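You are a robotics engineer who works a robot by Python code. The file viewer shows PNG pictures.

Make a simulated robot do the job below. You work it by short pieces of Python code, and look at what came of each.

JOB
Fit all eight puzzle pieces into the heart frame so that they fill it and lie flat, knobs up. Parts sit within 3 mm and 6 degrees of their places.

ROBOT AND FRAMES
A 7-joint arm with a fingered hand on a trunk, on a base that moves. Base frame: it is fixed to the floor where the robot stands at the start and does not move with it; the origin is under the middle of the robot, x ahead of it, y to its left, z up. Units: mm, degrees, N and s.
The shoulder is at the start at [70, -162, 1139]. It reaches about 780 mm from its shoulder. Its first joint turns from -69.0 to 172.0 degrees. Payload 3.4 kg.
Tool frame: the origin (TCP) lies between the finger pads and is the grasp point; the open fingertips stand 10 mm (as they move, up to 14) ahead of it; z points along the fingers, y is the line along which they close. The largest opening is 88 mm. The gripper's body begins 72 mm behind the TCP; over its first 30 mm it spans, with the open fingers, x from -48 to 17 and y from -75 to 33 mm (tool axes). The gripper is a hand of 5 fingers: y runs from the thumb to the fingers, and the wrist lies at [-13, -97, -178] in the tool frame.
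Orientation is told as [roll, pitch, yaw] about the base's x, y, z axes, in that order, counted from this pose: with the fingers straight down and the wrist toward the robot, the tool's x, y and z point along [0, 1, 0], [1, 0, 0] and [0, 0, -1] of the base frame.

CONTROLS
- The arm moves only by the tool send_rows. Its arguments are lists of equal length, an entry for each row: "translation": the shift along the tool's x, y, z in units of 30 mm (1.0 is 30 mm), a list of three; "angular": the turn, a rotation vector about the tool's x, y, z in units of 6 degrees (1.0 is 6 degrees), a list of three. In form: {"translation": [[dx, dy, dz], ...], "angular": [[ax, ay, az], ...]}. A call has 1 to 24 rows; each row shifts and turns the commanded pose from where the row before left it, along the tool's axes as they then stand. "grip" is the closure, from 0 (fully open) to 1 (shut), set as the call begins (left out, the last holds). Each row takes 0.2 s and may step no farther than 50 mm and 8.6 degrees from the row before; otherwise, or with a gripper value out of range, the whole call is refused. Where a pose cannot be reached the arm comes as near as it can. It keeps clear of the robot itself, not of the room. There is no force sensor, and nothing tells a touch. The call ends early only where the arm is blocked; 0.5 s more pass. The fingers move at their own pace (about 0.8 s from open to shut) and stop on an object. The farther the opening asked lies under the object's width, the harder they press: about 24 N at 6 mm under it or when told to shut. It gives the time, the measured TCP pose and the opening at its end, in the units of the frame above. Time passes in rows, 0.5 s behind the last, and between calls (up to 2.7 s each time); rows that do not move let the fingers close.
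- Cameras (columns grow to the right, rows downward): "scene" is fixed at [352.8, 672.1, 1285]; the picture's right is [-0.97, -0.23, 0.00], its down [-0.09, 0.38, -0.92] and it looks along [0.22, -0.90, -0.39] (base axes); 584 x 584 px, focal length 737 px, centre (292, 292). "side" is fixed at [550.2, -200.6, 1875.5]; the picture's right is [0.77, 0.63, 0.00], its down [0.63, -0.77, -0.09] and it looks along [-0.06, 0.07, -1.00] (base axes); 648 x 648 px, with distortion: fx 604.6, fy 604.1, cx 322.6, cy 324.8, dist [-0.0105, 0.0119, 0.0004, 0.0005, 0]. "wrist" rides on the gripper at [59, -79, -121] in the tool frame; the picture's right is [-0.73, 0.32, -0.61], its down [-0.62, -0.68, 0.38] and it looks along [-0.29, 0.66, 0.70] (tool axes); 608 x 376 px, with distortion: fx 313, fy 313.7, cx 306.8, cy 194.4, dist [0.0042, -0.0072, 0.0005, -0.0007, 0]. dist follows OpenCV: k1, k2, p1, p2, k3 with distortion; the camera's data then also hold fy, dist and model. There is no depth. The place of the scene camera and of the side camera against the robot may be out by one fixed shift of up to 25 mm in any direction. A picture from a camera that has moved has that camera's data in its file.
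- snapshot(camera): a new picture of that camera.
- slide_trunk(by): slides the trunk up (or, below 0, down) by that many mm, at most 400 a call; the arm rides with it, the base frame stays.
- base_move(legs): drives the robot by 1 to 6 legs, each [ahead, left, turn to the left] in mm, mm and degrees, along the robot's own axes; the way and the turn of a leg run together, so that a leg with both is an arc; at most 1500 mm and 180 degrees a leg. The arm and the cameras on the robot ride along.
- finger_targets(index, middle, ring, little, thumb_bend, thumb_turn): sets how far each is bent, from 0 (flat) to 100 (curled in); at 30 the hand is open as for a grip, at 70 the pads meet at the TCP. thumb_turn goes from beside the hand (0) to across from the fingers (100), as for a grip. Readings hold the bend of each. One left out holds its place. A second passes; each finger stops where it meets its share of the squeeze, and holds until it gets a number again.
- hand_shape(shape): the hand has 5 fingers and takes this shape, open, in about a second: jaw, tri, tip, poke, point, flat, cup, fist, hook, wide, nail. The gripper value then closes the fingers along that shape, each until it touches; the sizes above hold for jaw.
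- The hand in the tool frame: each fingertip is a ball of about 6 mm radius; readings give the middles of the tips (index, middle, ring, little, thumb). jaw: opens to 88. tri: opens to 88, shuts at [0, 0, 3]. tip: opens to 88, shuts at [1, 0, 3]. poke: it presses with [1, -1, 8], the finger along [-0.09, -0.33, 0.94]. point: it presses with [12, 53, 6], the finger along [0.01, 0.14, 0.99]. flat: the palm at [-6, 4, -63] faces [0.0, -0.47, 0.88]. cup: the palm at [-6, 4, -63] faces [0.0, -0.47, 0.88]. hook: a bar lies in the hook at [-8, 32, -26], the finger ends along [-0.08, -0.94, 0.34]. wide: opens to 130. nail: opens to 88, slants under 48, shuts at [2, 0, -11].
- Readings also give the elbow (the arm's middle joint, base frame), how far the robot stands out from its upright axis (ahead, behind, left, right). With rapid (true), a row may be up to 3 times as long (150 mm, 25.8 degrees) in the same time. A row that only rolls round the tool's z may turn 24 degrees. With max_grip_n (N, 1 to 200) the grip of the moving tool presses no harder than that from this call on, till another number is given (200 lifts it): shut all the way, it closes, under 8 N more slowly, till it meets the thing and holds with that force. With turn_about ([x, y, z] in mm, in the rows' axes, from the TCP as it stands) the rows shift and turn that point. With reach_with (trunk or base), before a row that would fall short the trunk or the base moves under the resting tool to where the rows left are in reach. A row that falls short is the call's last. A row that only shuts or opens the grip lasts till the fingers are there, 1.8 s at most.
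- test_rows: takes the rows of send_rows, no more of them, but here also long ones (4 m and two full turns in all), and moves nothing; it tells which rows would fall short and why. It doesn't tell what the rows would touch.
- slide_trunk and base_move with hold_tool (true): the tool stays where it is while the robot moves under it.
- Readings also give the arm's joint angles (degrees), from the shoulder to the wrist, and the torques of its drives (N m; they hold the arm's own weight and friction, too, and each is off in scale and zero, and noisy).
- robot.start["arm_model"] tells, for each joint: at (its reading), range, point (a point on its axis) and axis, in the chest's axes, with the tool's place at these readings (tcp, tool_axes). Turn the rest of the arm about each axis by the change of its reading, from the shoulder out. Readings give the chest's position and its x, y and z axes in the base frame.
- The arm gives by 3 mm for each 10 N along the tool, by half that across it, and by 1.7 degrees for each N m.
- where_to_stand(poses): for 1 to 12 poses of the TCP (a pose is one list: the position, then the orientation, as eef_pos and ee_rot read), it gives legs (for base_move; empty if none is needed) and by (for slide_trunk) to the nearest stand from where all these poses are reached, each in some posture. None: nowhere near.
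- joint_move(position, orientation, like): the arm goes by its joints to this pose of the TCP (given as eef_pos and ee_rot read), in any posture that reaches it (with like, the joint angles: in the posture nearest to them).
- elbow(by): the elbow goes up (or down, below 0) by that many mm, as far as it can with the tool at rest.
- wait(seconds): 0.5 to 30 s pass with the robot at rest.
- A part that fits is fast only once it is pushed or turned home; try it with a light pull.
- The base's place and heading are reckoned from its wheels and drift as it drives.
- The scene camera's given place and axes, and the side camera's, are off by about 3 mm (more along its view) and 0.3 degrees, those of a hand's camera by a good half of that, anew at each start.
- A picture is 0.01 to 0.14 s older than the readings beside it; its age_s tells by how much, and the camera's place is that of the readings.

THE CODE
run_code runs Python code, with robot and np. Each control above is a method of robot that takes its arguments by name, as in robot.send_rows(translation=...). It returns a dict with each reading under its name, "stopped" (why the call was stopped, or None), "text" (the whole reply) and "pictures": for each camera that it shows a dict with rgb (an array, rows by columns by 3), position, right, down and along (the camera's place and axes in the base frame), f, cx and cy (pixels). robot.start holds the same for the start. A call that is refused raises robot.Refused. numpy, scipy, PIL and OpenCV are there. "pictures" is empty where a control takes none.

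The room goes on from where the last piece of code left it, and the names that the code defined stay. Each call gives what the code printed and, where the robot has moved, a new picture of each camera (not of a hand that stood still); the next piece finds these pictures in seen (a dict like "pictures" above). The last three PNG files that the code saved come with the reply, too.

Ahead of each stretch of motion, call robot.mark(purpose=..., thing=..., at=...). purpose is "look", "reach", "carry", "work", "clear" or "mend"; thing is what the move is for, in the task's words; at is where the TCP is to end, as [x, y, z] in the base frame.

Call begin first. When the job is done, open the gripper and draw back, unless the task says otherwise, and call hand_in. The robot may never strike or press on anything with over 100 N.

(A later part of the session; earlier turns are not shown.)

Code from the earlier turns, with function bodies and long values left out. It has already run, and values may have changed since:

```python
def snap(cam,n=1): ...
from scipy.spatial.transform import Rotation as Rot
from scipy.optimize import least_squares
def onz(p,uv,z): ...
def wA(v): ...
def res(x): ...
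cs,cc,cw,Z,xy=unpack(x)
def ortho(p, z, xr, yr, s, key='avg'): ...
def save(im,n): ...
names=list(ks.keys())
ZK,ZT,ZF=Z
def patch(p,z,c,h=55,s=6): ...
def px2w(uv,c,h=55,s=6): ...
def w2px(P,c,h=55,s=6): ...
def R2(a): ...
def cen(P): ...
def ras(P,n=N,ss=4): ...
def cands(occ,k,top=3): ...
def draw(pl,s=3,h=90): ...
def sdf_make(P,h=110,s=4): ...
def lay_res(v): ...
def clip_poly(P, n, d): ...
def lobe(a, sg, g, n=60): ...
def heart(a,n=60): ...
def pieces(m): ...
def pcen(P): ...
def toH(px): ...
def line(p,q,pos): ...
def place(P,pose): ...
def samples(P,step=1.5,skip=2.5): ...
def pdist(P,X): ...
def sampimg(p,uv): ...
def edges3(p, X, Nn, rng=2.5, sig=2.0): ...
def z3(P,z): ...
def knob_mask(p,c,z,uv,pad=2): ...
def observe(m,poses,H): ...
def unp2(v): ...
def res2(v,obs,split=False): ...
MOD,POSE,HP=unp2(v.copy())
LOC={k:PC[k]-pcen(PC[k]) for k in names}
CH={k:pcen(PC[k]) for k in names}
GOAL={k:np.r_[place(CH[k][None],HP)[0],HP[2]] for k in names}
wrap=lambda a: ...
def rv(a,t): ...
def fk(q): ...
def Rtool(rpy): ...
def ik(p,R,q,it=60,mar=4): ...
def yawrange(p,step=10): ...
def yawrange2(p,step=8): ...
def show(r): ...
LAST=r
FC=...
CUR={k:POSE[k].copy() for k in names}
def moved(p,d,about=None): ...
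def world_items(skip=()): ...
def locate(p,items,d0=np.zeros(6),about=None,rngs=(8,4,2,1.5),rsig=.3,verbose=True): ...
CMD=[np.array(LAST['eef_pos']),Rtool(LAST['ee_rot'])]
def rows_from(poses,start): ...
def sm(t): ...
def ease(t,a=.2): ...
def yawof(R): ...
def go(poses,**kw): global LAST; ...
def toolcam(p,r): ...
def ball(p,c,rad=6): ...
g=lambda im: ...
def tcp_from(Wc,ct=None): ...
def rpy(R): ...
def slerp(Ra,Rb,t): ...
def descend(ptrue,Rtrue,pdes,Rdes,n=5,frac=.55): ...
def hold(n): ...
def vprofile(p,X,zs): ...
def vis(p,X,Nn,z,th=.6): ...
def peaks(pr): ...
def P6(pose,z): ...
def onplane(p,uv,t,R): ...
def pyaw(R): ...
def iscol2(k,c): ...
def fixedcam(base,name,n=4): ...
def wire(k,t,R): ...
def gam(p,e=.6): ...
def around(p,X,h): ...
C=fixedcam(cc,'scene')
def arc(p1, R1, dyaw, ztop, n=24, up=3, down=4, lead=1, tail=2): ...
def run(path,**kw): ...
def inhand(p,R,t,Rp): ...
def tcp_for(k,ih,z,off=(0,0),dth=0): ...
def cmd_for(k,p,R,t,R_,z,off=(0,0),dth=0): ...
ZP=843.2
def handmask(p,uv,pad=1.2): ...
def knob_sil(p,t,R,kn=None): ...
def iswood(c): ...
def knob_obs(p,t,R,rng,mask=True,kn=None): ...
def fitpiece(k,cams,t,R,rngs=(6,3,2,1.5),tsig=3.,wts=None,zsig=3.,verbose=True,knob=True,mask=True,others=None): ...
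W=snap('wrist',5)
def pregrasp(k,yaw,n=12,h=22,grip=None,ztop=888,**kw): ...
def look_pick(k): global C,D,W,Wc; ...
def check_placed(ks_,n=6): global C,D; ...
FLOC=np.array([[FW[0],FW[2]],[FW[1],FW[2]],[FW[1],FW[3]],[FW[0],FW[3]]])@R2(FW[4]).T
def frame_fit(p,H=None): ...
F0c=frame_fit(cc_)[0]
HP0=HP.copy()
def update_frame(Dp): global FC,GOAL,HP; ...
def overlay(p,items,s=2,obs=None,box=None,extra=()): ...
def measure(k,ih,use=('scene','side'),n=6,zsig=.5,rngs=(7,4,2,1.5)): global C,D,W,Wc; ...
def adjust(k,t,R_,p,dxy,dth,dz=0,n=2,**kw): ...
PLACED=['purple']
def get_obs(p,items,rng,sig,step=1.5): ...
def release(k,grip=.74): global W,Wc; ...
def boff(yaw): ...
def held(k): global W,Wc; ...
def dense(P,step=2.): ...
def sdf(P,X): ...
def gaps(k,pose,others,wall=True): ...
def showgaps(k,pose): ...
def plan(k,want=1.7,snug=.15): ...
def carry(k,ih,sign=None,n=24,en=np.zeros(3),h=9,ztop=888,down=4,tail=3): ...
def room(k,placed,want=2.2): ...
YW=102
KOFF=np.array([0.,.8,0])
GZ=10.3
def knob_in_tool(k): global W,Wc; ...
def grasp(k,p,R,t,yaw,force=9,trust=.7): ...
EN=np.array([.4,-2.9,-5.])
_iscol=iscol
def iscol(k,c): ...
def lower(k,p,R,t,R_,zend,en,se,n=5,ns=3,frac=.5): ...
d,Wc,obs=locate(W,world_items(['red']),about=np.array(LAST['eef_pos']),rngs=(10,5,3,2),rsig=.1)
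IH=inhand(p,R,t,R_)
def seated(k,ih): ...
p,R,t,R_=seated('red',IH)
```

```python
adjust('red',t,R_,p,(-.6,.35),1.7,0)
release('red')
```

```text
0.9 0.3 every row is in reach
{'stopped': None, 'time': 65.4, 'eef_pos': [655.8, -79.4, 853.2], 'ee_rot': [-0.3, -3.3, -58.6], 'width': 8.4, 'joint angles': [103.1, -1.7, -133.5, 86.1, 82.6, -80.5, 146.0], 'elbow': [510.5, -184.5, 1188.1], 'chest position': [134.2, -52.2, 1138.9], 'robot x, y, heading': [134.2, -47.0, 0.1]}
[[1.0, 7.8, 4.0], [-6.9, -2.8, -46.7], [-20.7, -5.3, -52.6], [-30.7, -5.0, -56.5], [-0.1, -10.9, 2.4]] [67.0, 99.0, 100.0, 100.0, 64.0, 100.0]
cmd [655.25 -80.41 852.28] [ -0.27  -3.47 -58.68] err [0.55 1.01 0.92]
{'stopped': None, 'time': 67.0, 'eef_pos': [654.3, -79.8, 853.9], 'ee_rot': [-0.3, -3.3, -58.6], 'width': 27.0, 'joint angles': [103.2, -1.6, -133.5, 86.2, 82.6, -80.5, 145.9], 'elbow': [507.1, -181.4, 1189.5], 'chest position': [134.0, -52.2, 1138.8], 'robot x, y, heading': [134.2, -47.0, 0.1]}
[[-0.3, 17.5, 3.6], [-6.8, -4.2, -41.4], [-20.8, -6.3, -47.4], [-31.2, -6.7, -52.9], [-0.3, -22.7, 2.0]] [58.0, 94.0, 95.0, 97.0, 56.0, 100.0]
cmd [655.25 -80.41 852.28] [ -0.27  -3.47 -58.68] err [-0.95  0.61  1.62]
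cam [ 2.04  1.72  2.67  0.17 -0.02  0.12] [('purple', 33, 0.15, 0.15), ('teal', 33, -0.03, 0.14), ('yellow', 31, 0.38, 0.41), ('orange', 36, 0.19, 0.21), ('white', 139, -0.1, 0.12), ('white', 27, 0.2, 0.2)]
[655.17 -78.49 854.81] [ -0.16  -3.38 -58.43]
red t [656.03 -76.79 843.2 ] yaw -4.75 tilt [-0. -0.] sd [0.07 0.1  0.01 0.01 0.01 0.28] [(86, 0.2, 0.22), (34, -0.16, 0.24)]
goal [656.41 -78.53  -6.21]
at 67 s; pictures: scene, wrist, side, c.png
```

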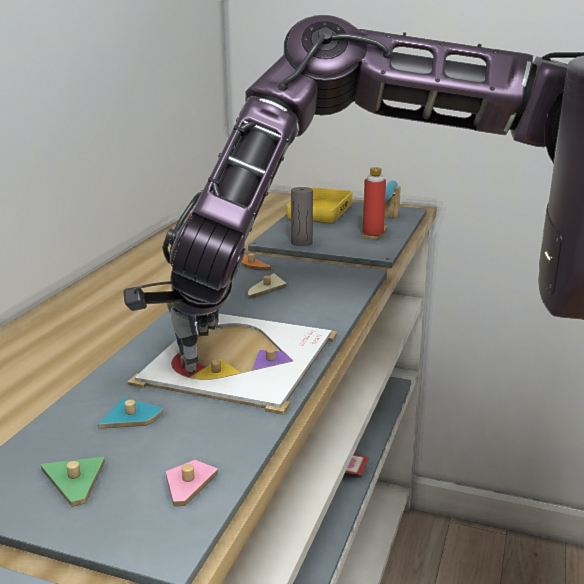

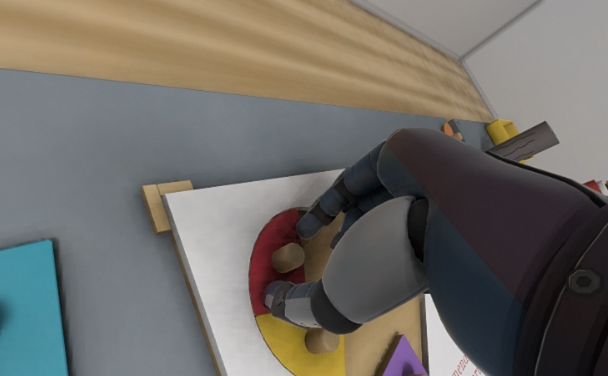

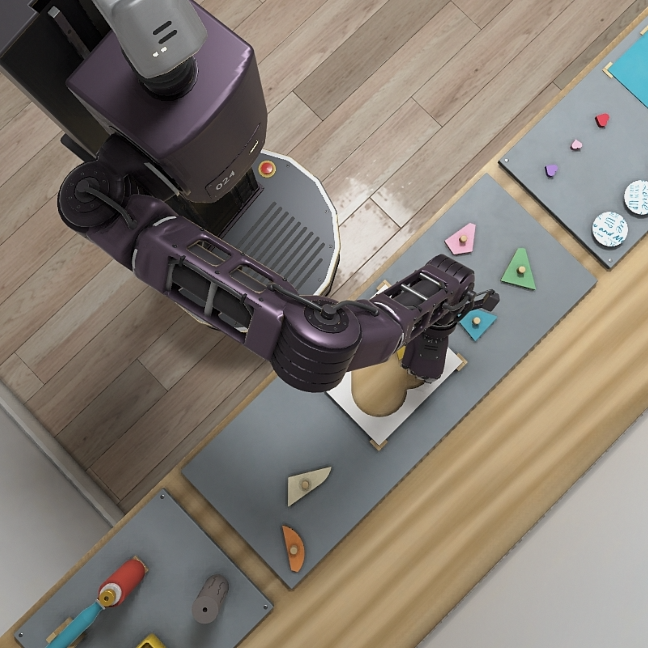

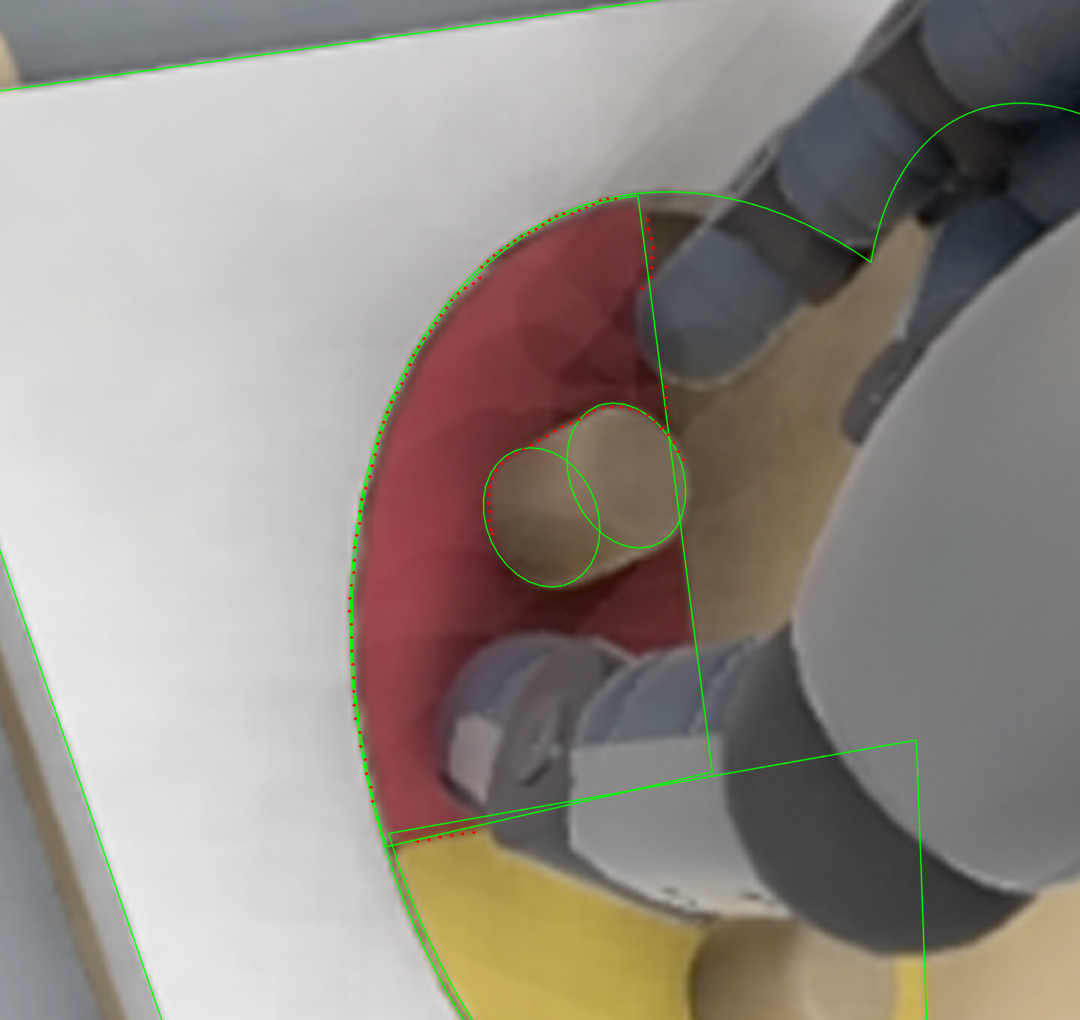

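```python
BOFF=np.array([.3,1.5,1.2]); CUR['red']=np.array([656.2,-77.8,-5.3])
p,R,t,R_=pregrasp('teal',-42,n=10,h=20)
o=check_placed(PLACED); update_frame(D)
```

```text
2.7 18.2 every row is in reach
{'stopped': None, 'time': 69.7, 'eef_pos': [677.8, 29.0, 865.7], 'ee_rot': [0.0, 0.0, -41.9], 'width': 21.6, 'joint angles': [97.4, -11.1, -123.4, 69.2, 77.7, -80.4, 126.1], 'elbow': [500.6, -127.2, 1160.2], 'chest position': [134.8, -51.8, 1139.2], 'robot x, y, heading': [134.2, -47.0, 0.1]}
[[-0.3, 17.5, 3.6], [-7.1, -2.5, -39.7], [-20.8, -6.3, -47.4], [-29.8, -7.8, -52.2], [-0.5, -17.1, 2.8]] [58.0, 93.0, 95.0, 96.0, 61.0, 100.0]
cmd [679.08  29.05 868.27] [  0.   0. -42.] err [-1.28 -0.05 -2.57]
cam [0.15 1.09 1.6  0.02 0.54 0.18] [('green', 48, 0.07, 0.09), ('teal', 88, 0.19, 0.22), ('yellow', 76, 0.31, 0.33), ('red', 16, 0.54, 0.54), ('white', 21, -1.3, 1.3)]
tcp [678.27  30.58 868.01] [ -0.52   0.32 -41.71] true-cmd [-0.81  1.53 -0.26]
teal t [679.55  30.56 839.17] yaw -169.14 tilt [-0.  0.] sd [0.04 0.06 0.01 0.01 0.01 0.14] [(148, 0.08, 0.17), (29, 0.39, 0.39)]
model [ 679.38   30.55 -169.47]
purple t [ 558.3  -118.21  843.2 ] yaw -4.99 tilt [-0. -0.] sd [0.16 0.22 0.01 0.01 0.01 0.57] [(81, -0.04, 0.08)]
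   goal [ 559.35 -117.88   -6.21] cur [ 558.65 -118.05   -5.8 ]
yellow t [615.21 -73.   843.2 ] yaw -6.79 tilt [-0.  0.] sd [0.14 0.14 0.01 0.01 0.01 0.4 ] [(152, -0.16, 0.17)]
   goal [614.92 -74.09  -6.21] cur [615.35 -73.25  -6.9 ]
red t [655.83 -77.48 843.2 ] yaw -4.59 tilt [ 0. -0.] sd [0.15 0.18 0.01 0.01 0.01 0.47] [(146, 0.13, 0.17)]
   goal [656.41 -78.53  -6.21] cur [656.2 -77.8  -5.3]
frame [ 595.71 -126.28   -6.13] 522
at 70 s; pictures: scene, wrist, side, a.png, b.png
```

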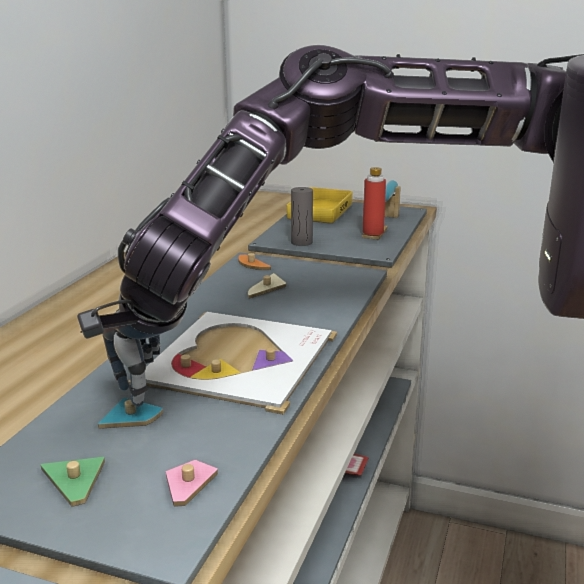

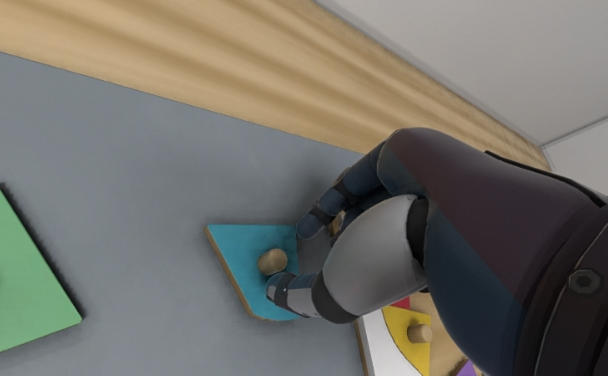

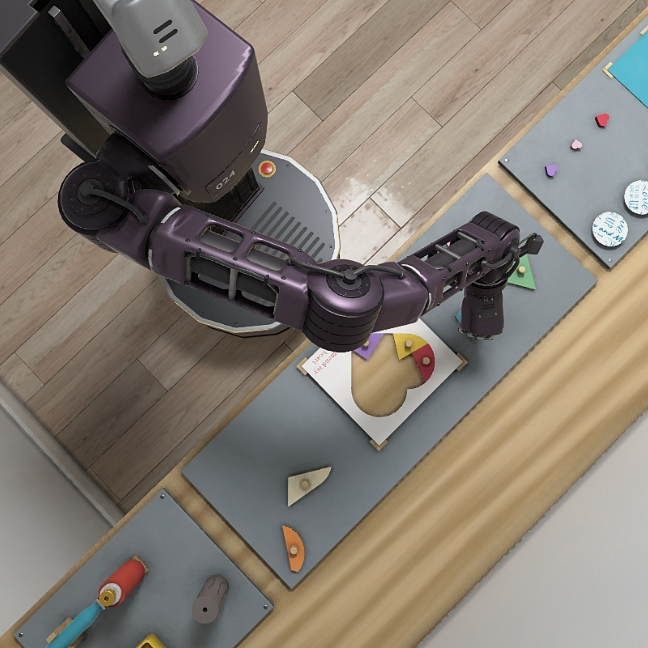

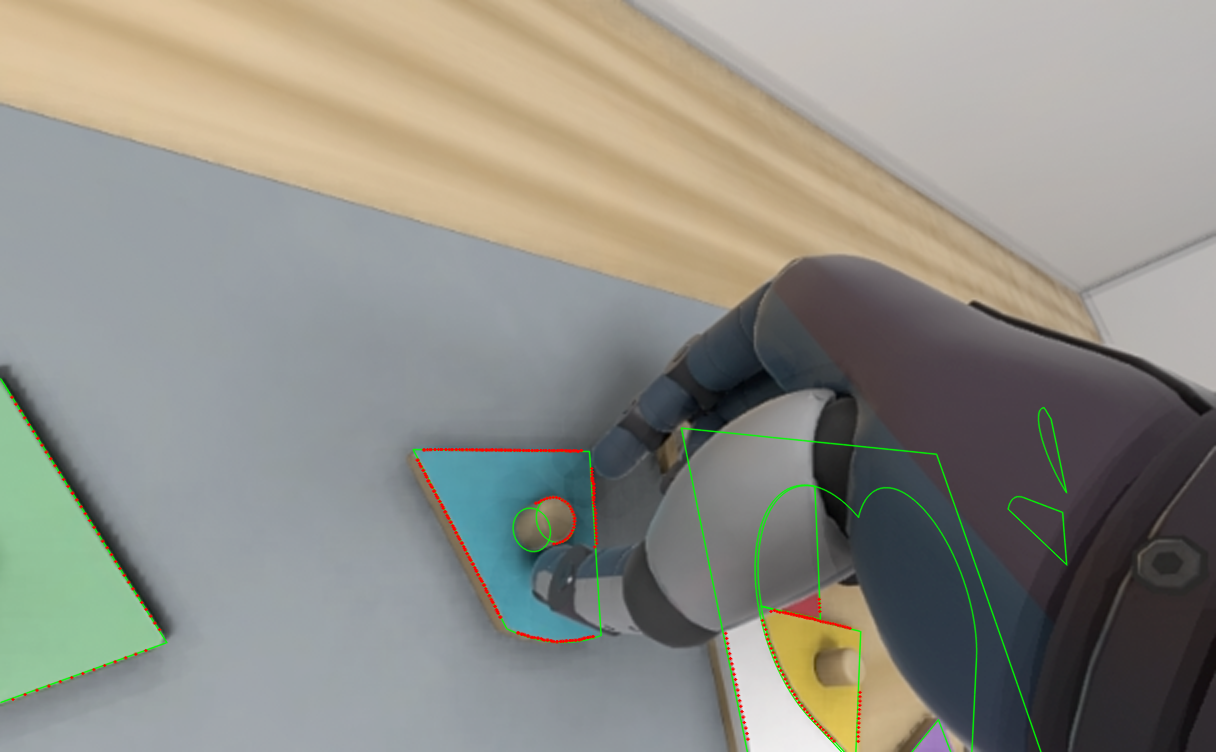

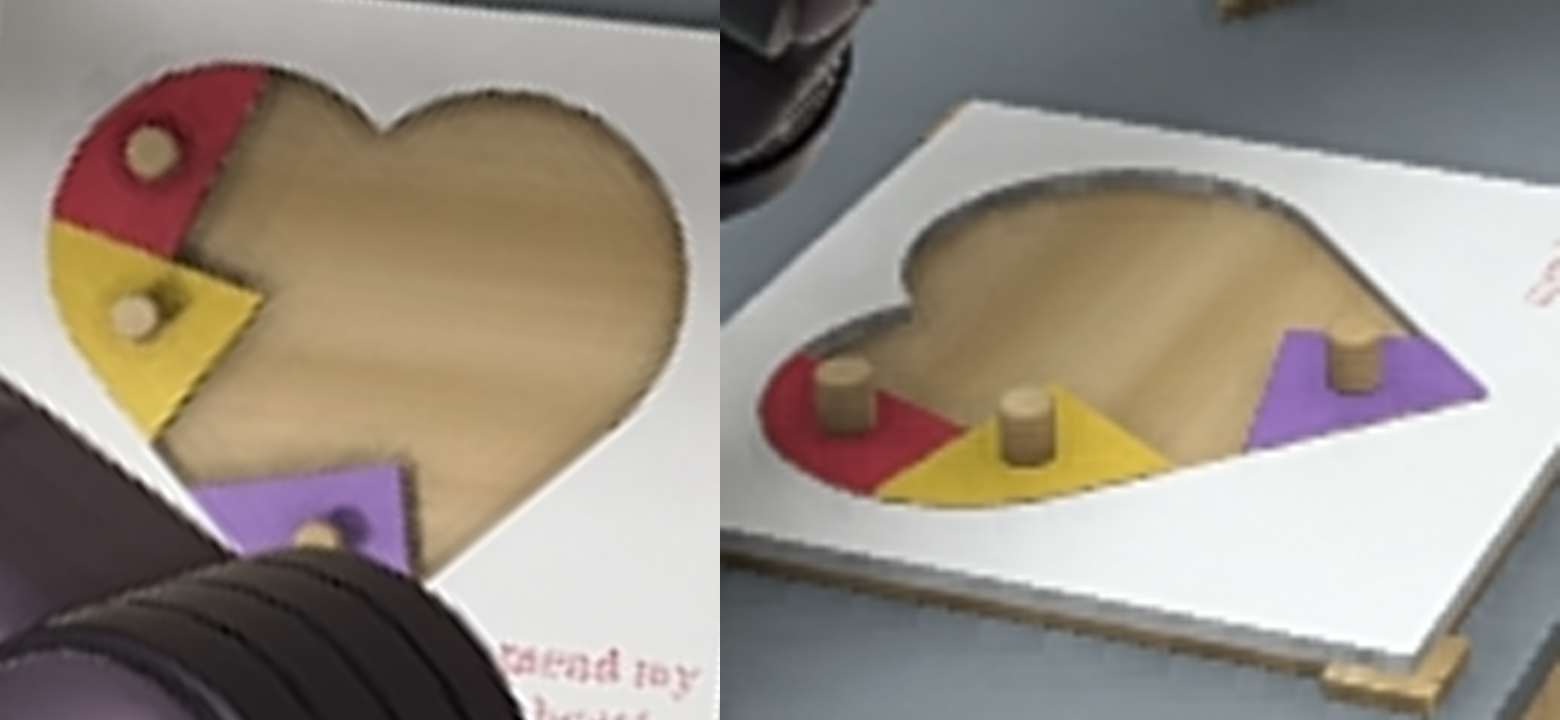

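```python
CUR['red']=np.array([656.0,-77.5,-4.9]); CUR['yellow']=np.array([615.15,-73.1,-6.8])
hC=frame_fit(C)[0]; print(HP0+hC-F0c)
def set_frame(h):
    global HP,FC,GOAL
    HP=np.array(h,float); FC=place(FLOC,HP); GOAL={k:np.r_[place(CH[k][None],HP)[0],HP[2]] for k in names}
set_frame(.5*(HP+HP0+hC-F0c))
KOFF=np.array([-.2,.3,0])
p,R,t,R_=grasp('teal',p,R,t,-42)
```

```text
[ 595.95 -126.31   -6.2 ]
0.3 6.6 every row is in reach
{'stopped': None, 'time': 70.7, 'eef_pos': [678.5, 30.3, 848.6], 'ee_rot': [0.3, -0.2, -42.0], 'width': 21.6, 'joint angles': [93.7, -11.1, -122.3, 67.4, 73.8, -80.8, 126.5], 'elbow': [501.7, -128.8, 1144.6], 'chest position': [134.7, -51.7, 1139.1], 'robot x, y, heading': [134.2, -47.0, 0.1]}
[[-0.3, 17.5, 3.6], [-7.1, -2.5, -39.7], [-20.8, -6.3, -47.4], [-29.8, -7.8, -52.2], [-0.5, -17.1, 2.8]] [58.0, 93.0, 95.0, 96.0, 61.0, 100.0]
cmd [679.91  29.55 849.44] [  0.52  -0.32 -42.29] err [-1.41  0.75 -0.84]
knob in tool [-0.69  1.02  3.63] tcp [679.47  31.69 850.29] [  0.04  -0.54 -41.82] true-cmd [-0.44  2.14  0.85]
{'stopped': None, 'time': 72.4, 'eef_pos': [678.3, 30.2, 848.2], 'ee_rot': [0.3, -0.2, -42.0], 'width': 7.3, 'joint angles': [93.7, -11.1, -122.4, 67.4, 73.8, -80.8, 126.5], 'elbow': [501.2, -124.1, 1143.8], 'chest position': [134.7, -51.8, 1139.0], 'robot x, y, heading': [134.2, -47.0, 0.1]}
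[[1.3, 8.2, 2.9], [-7.4, -2.6, -46.5], [-20.1, -6.3, -52.7], [-30.2, -6.8, -57.7], [0.6, -11.5, 2.0]] [67.0, 99.0, 99.0, 100.0, 65.0, 100.0]
cmd [679.91  29.55 849.44] [  0.52  -0.32 -42.29] err [-1.61  0.65 -1.24]
cam [ 1.36  0.23 -2.24 -3.4   0.04 -0.22] [('green', 44, -0.0, 0.14), ('yellow', 46, 0.11, 0.13), ('red', 13, -0.01, 0.15), ('white', 24, -0.1, 0.18)]
closed [679.53  30.6  844.83] [ -2.3   -2.64 -42.11]
teal t [679.04  30.08 834.85] yaw -170.15 tilt [-4.68 -0.22] sd [0.09 0.27 0.34 0.54 0.4  0.29] [(126, -0.01, 0.17), (18, 0.29, 0.29)]
in hand [-0.31 -0.48  9.99]
at 72 s; pictures: scene, wrist, side, a.png
```

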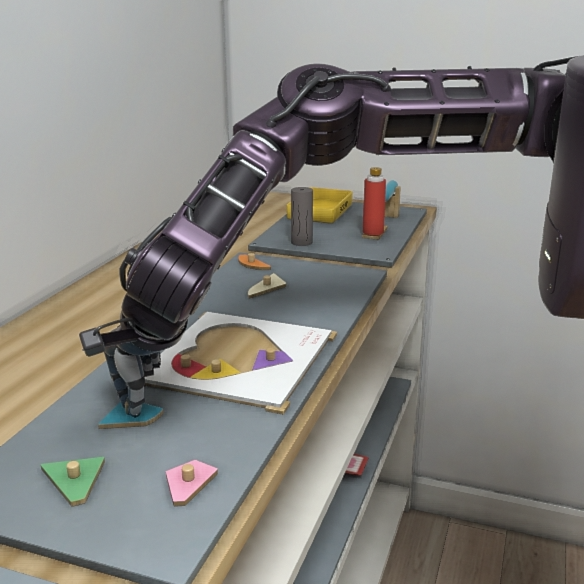

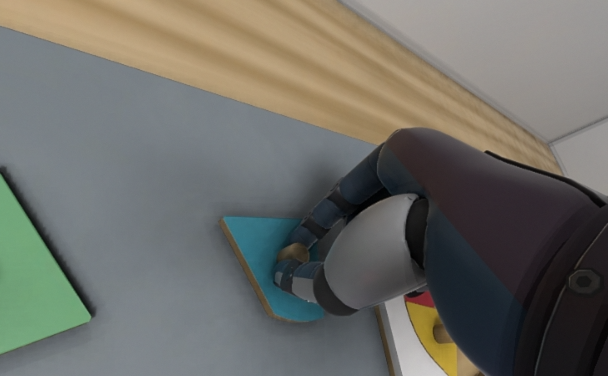

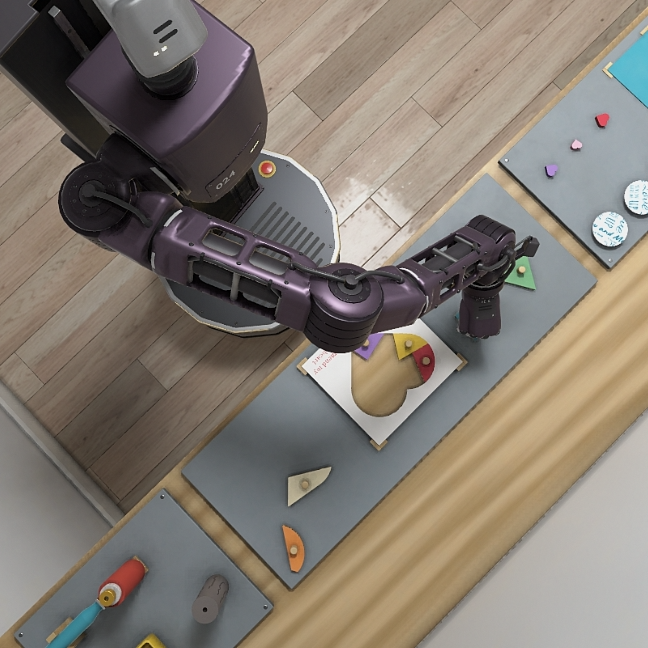

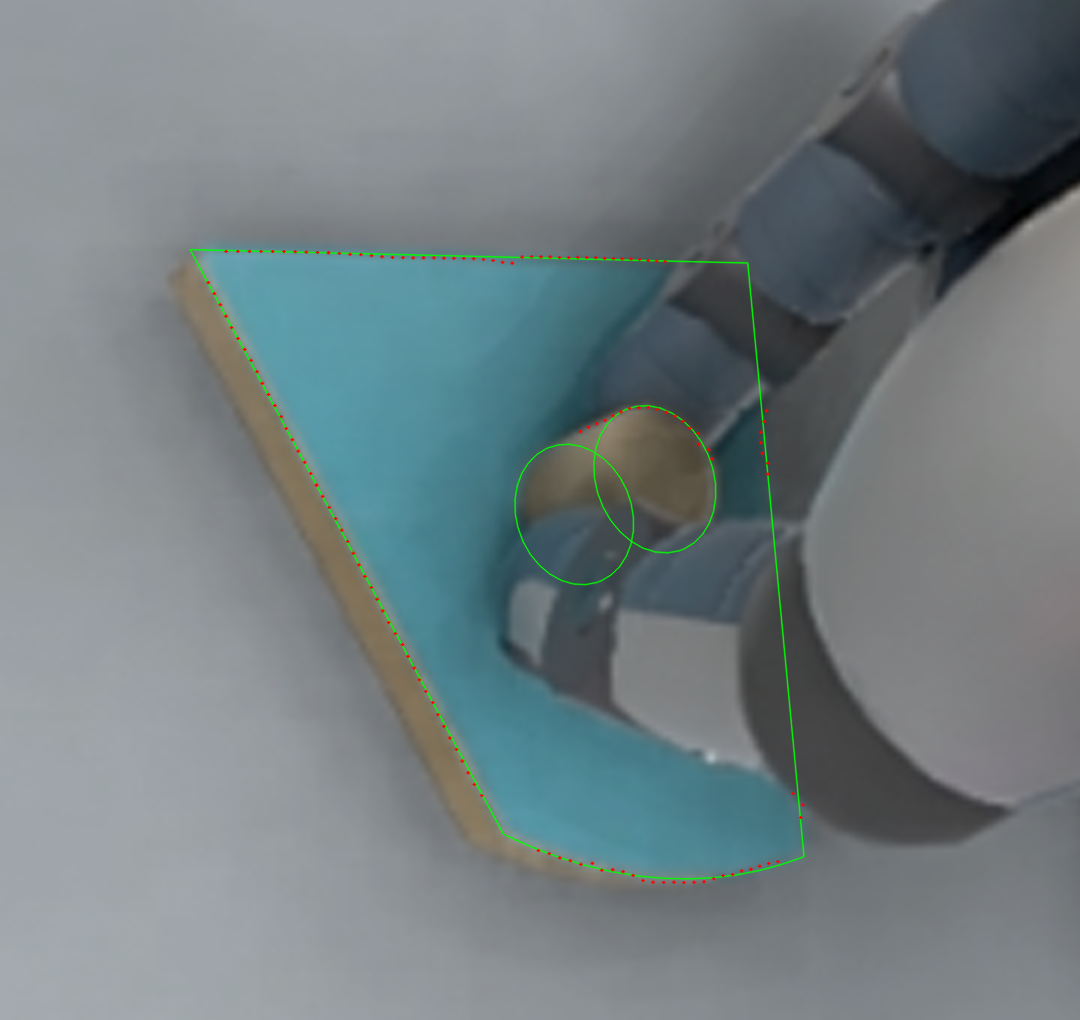

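```python
def rob(r,hard): return np.sign(r)*np.sqrt(np.log1p(r*r) if hard else 2*(np.sqrt(1+r*r)-1))
def locate(p,items,d0=np.zeros(6),about=None,rngs=(8,4,2,1.5),rsig=.3,verbose=True):
    sampimg(p,np.zeros((1,2))); d=np.array(d0,float)
    for rng in rngs:
        obs=get_obs(moved(p,d,about),items,rng,rng*.8)
        f=lambda d:[pdist(P,onz(moved(p,d,about),uv,z)[:,:2])*sc for k,P,z,uv,sc in obs]
        s_=least_squares(lambda d:np.r_[rob(np.concatenate(f(d))/.7,rng<4),(d[3:5]-d0[3:5])/rsig,(d[5]-d0[5])/.5,(d[:3]-d0[:3])/10],d); d=s_.x
    if verbose: print('cam',d,[(o[0],len(r),round(float(np.median(r)),2),round(float(np.median(np.abs(r))),2)) for o,r in zip(obs,f(d))])
    return d,moved(p,d,about),obs
def tilt(R): return Rot.from_matrix(R@Rot.from_euler('z',-pyaw(R),degrees=True).as_matrix()).as_rotvec(degrees=True)[:2]
def fitpiece(k,cams,t,R,rngs=(6,3,2,1.5),tsig=3.,wts=None,zsig=3.,verbose=True,knob=True,mask=True):
    t0,R0=t.copy(),R.copy(); d=np.zeros(6); X,Nn=samples(LOC[k],1.,2.5); wts=wts or [1]*len(cams)
    ap=lambda d:(t0+d[:3],Rot.from_rotvec(np.radians(d[3:])).as_matrix()@R0)
    for rng in rngs:
        t,R=ap(d); obs=[]
        for p in cams:
            rr=rng if p['f']<400 else max(1.3,rng/3)
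            X3=z3(X,0)@R.T+t; N3=z3(Nn,0)@R.T
            uv,sc,g,ci_,co_=edges3(p,X3,N3,rr,rr*.8); ok=(g>4)&iscol2(k,ci_)&~(iscol2(k,co_)&(co_.sum(1)>.75*ci_.sum(1)))&knob_mask(p,t[:2],t[2],uv)
            if mask: ok&=~handmask(p,uv)
            if p['f']>700 and t[2]<846 and t[2]>841: ok&=((p['position']-X3)*N3).sum(1)<0
            obs.append((uv[ok],sc[ok]))
        ko=knob_obs(cams[0],t,R,rng,mask) if knob else np.zeros((0,2))
        def f(d):
            t,R=ap(d); r=[pdist(LOC[k],onplane(p,uv,t,R))*sc*w if len(uv) else np.zeros(0) for p,(uv,sc),w in zip(cams,obs,wts)]
            return r+[pdist(knob_sil(cams[0],t,R),ko)*.8 if len(ko) else np.zeros(0)]
        s_=least_squares(lambda d:np.r_[rob(np.concatenate(f(d))/.7,rng<=2),d[3:5]/tsig,d[5]/10,d[:2]/5,d[2]/zsig],d); d=s_.x
    sd=np.sqrt(np.diag(np.linalg.inv(s_.jac.T@s_.jac))); t,R=ap(d)
    if verbose: print(k,'t',t,'yaw %.2f'%pyaw(R),'tilt',tilt(R),'sd',sd,[(len(r),round(float(np.median(r)),2),round(float(np.median(np.abs(r))),2)) for r in f(d) if len(r)])
    obs[0]=(np.r_[obs[0][0],ko],None)
    return t,R,obs
p,R,t,R_=held('teal')
C=fixedcam(cc,'scene'); t,R_,_=fitpiece('teal',[Wc,C],*P6(CUR['teal'],ZT+.2),tsig=1,zsig=.3,wts=[1,.6]); print(inhand(p,R,t,R_)[0])
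EN,SE=plan('teal',want=1.5)
```

```text
cam [ 1.37  1.03  2.06 -0.08  0.04  0.25] [('green', 48, -0.01, 0.07), ('yellow', 42, 0.99, 0.99), ('red', 10, -0.1, 0.19), ('white', 24, -0.47, 0.47)]
closed [679.54  31.45 849.15] [  0.17  -0.42 -41.71]
teal t [679.01  31.65 839.29] yaw -169.60 tilt [-0.98 -0.16] sd [0.07 0.17 0.22 0.44 0.4  0.27] [(125, -0.04, 0.19), (19, 0.26, 0.26)]
in hand [-0.23 -0.6   9.85]
teal t [679.02  31.65 839.26] yaw -169.95 tilt [-1.07  0.61] sd [0.06 0.13 0.16 0.34 0.32 0.24] [(125, -0.03, 0.25), (140, -0.05, 0.18), (19, 0.16, 0.16)]
[-0.23 -0.59  9.89]
entry [-0.39  0.06 -0.74] {'wall': 0.72, 'yellow': 0.92, 'red': 1.04}
seat [0.89 1.31 1.26] {'wall': 0.25, 'yellow': 0.86, 'red': 0.25} {'pink': 1.5, 'green': 1.59}
at 72 s; pictures: a.png
```

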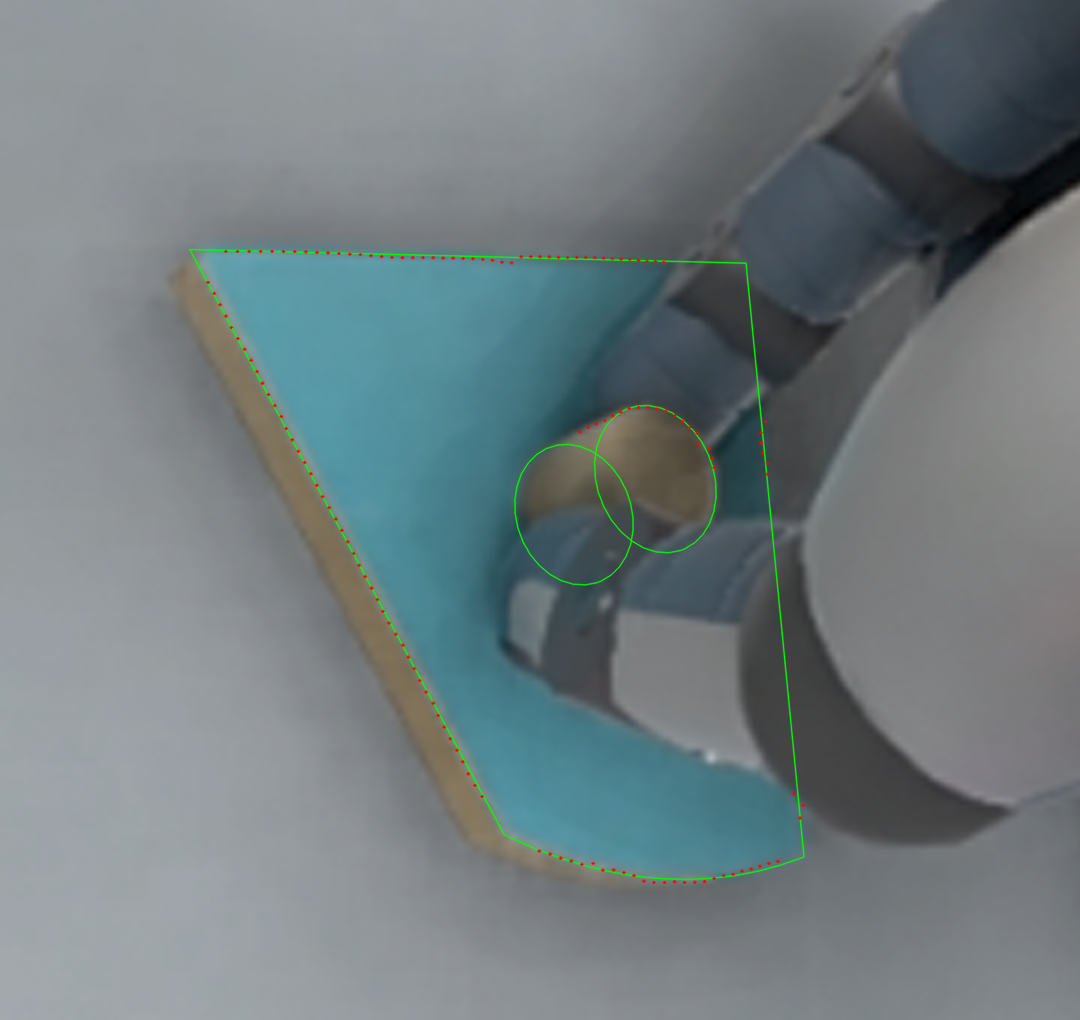

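```python
IH=inhand(p,R,t,R_); carry('teal',IH,1,en=EN,tail=3,h=9)
p,R,t,R_=measure('teal',IH); print('want',GOAL['teal']+EN)
```

```text
[ 642.21 -113.47  862.09] [  1.37  -0.16 121.34] 163.63118809901005
10.2 18.6 every row is in reach
{'stopped': None, 'time': 77.5, 'eef_pos': [641.6, -113.1, 862.3], 'ee_rot': [1.6, -0.3, 121.2], 'width': 7.3, 'joint angles': [85.2, 25.8, -103.3, 64.5, 131.5, -74.1, -92.7], 'elbow': [492.1, -318.8, 1107.7], 'chest position': [135.1, -53.2, 1137.5], 'robot x, y, heading': [134.2, -47.0, 0.1]}
[[1.3, 8.2, 2.9], [-6.8, -2.6, -49.0], [-20.4, -5.0, -54.7], [-30.4, -4.8, -58.4], [0.5, -11.0, 1.7]] [67.0, 100.0, 100.0, 100.0, 65.0, 100.0]
cmd [ 641.81 -112.37  861.39] [  1.37  -0.16 121.34] err [-0.21 -0.73  0.91]
cam [ 1.4  -1.47  2.06 -0.   -0.14  0.02] [('pink', 62, 0.03, 0.13), ('purple', 91, 0.22, 0.23), ('yellow', 49, -0.06, 0.1), ('white', 224, 0.01, 0.09), ('white', 86, 0.15, 0.19)]
tcp [ 642.83 -113.72  861.4 ] [  1.3   -0.26 121.18] true-cmd [ 1.02 -1.35  0.01]
predicted [ 643.11 -114.19  851.51] -7.06
teal t [ 642.89 -113.73  851.09] yaw -10.10 tilt [-1.17  0.31] sd [0.06 0.19 0.25 0.38 0.39 0.28] [(121, -0.03, 0.12), (20, 0.04, 0.08)]
teal t [ 642.93 -113.82  851.21] yaw -9.75 tilt [-1.38  0.83] sd [0.06 0.1  0.13 0.29 0.3  0.21] [(122, -0.02, 0.13), (141, -0.06, 0.17), (67, 0.07, 0.11), (20, 0.01, 0.23)]
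goal [ 642.88 -114.02   -6.16] in hand [-0.26 -0.18 10.18]
want [ 642.49 -113.96   -6.9 ]
at 78 s; pictures: scene, wrist, side, a.png, b.png
```

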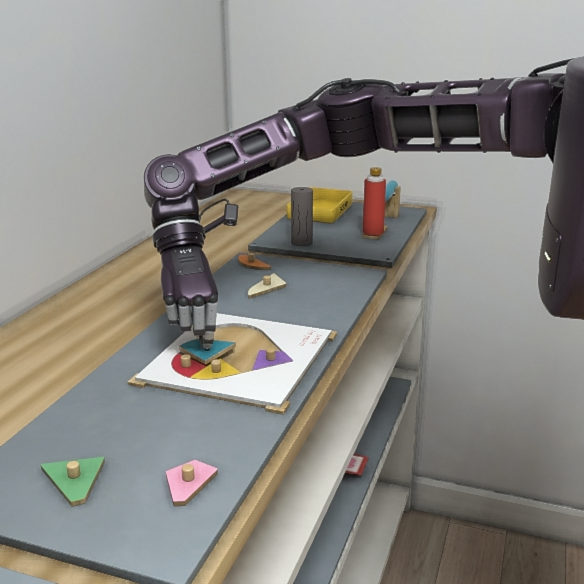

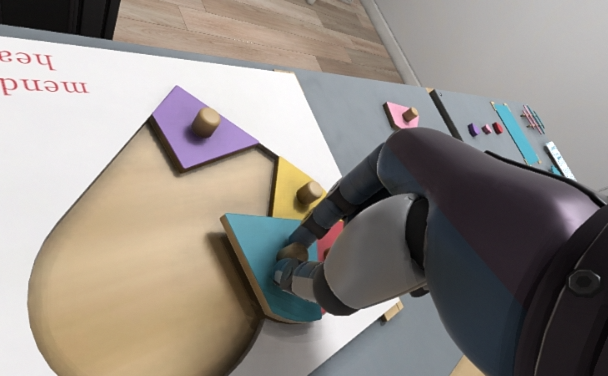

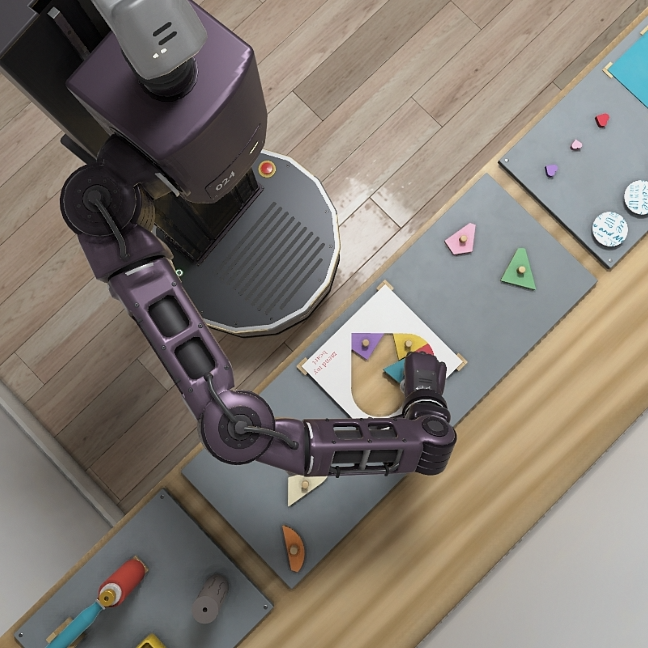

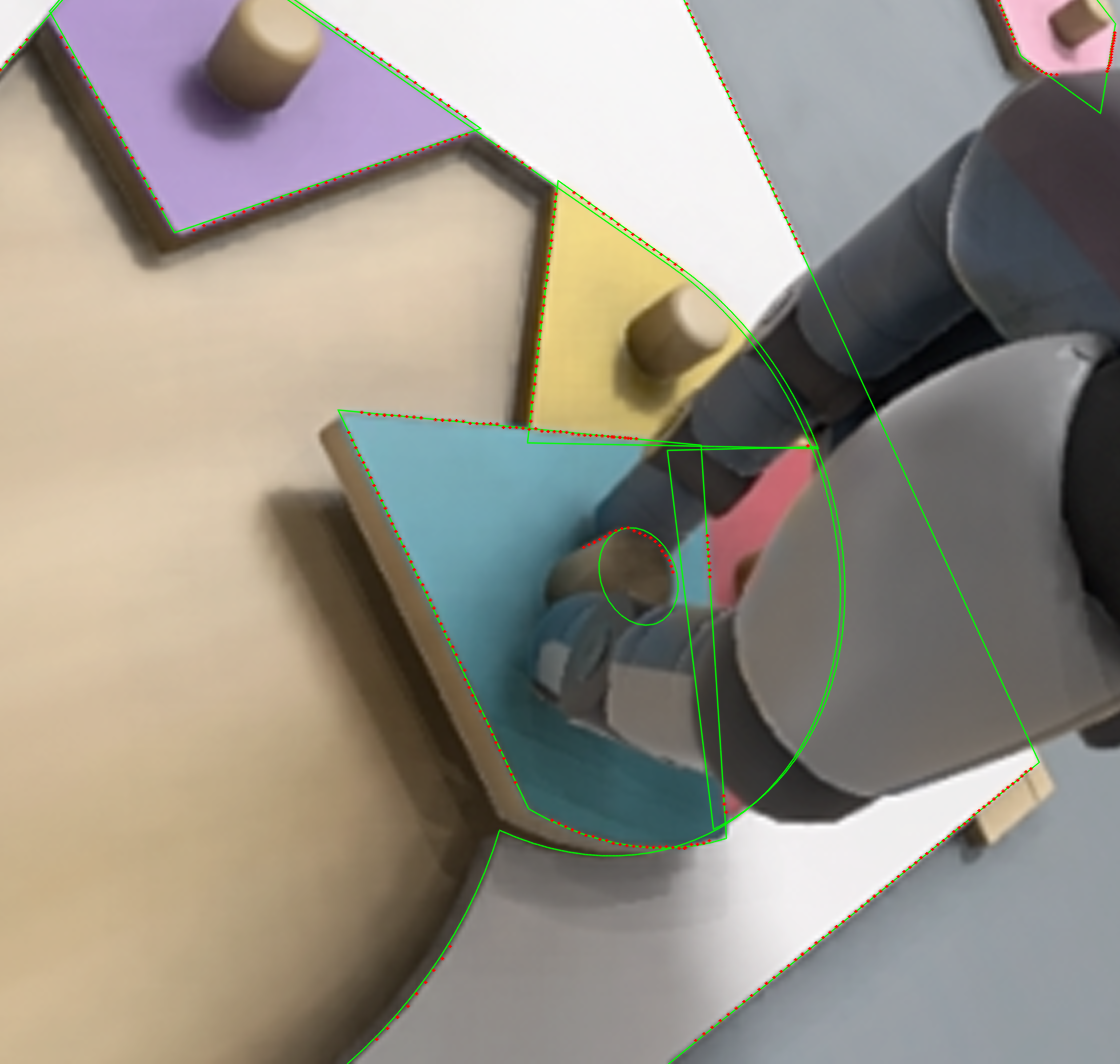

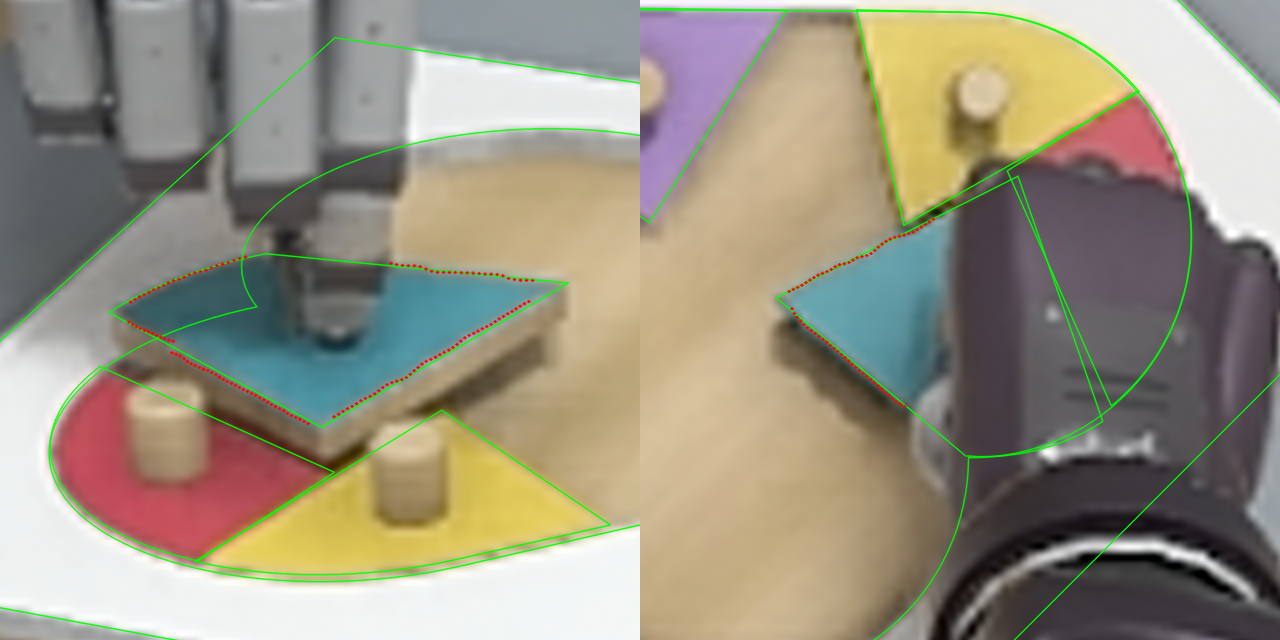

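```python
def align(k,p,R,t,R_,z,en,n=2,keep_tilt=0.):
    tl=tilt(R_)*keep_tilt; Rl=Rot.from_rotvec(np.r_[-tl,0],degrees=True).as_matrix()@R_
    a,Ra=cmd_for(k,p,R,t,Rl,z,en[:2],en[2])
    return run([(CMD[0]+(a-CMD[0])*sm(i/n),slerp(CMD[1],Ra,sm(i/n))) for i in range(1,n+1)])
IH=inhand(p,R,t,R_)
align('teal',p,R,t,R_,ZP+7.2,EN+[0,-.15,.2],keep_tilt=.3)
p,R,t,R_=measure('teal',IH,rngs=(4,2,1.5)); q=np.r_[t[:2],pyaw(R_)]; print('want',GOAL['teal']+EN,showgaps('teal',q))
```

```text
1.6 0.5 every row is in reach
{'stopped': None, 'time': 78.4, 'eef_pos': [639.3, -114.3, 860.4], 'ee_rot': [0.4, -0.8, 124.4], 'width': 7.3, 'joint angles': [84.7, 25.7, -102.5, 64.0, 131.3, -75.7, -96.2], 'elbow': [491.2, -321.2, 1106.0], 'chest position': [135.0, -53.3, 1137.5], 'robot x, y, heading': [134.2, -47.0, 0.1]}
[[1.3, 8.2, 2.9], [-6.8, -2.6, -49.0], [-20.4, -5.0, -54.7], [-30.4, -4.8, -58.4], [0.5, -11.0, 1.7]] [67.0, 100.0, 100.0, 100.0, 65.0, 100.0]
cmd [ 641.27 -112.84  860.58] [  0.37  -0.69 124.4 ] err [-1.97 -1.46 -0.18]
cam [ 1.67 -1.74  2.45  0.03 -0.21 -0.03] [('pink', 37, -0.09, 0.1), ('purple', 90, 0.14, 0.16), ('yellow', 47, -0.06, 0.14), ('red', 5, 0.73, 0.73), ('white', 225, 0.04, 0.11), ('white', 87, 0.12, 0.15)]
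tcp [ 641.88 -115.02  861.04] [  0.16  -0.8  124.39] true-cmd [ 0.61 -2.18  0.46]
predicted [ 642.09 -114.92  850.85] -6.55
teal t [ 642.06 -114.87  850.78] yaw -6.93 tilt [-0.23 -0.38] sd [0.07 0.21 0.27 0.38 0.41 0.31] [(103, -0.02, 0.12), (20, 0.08, 0.16)]
teal t [ 642.1  -114.73  850.61] yaw -6.64 tilt [-0.25  0.11] sd [0.06 0.11 0.13 0.3  0.31 0.23] [(105, 0.02, 0.14), (140, -0.02, 0.18), (62, 0.03, 0.05), (19, 0.23, 0.32)]
goal [ 642.88 -114.02   -6.16] in hand [-0.38 -0.04 10.43]
want [ 642.49 -113.96   -6.9 ] {'wall': 0.44, 'yellow': 0.77, 'red': 2.02}
at 78 s; pictures: scene, wrist, side, a.png, b.png
```

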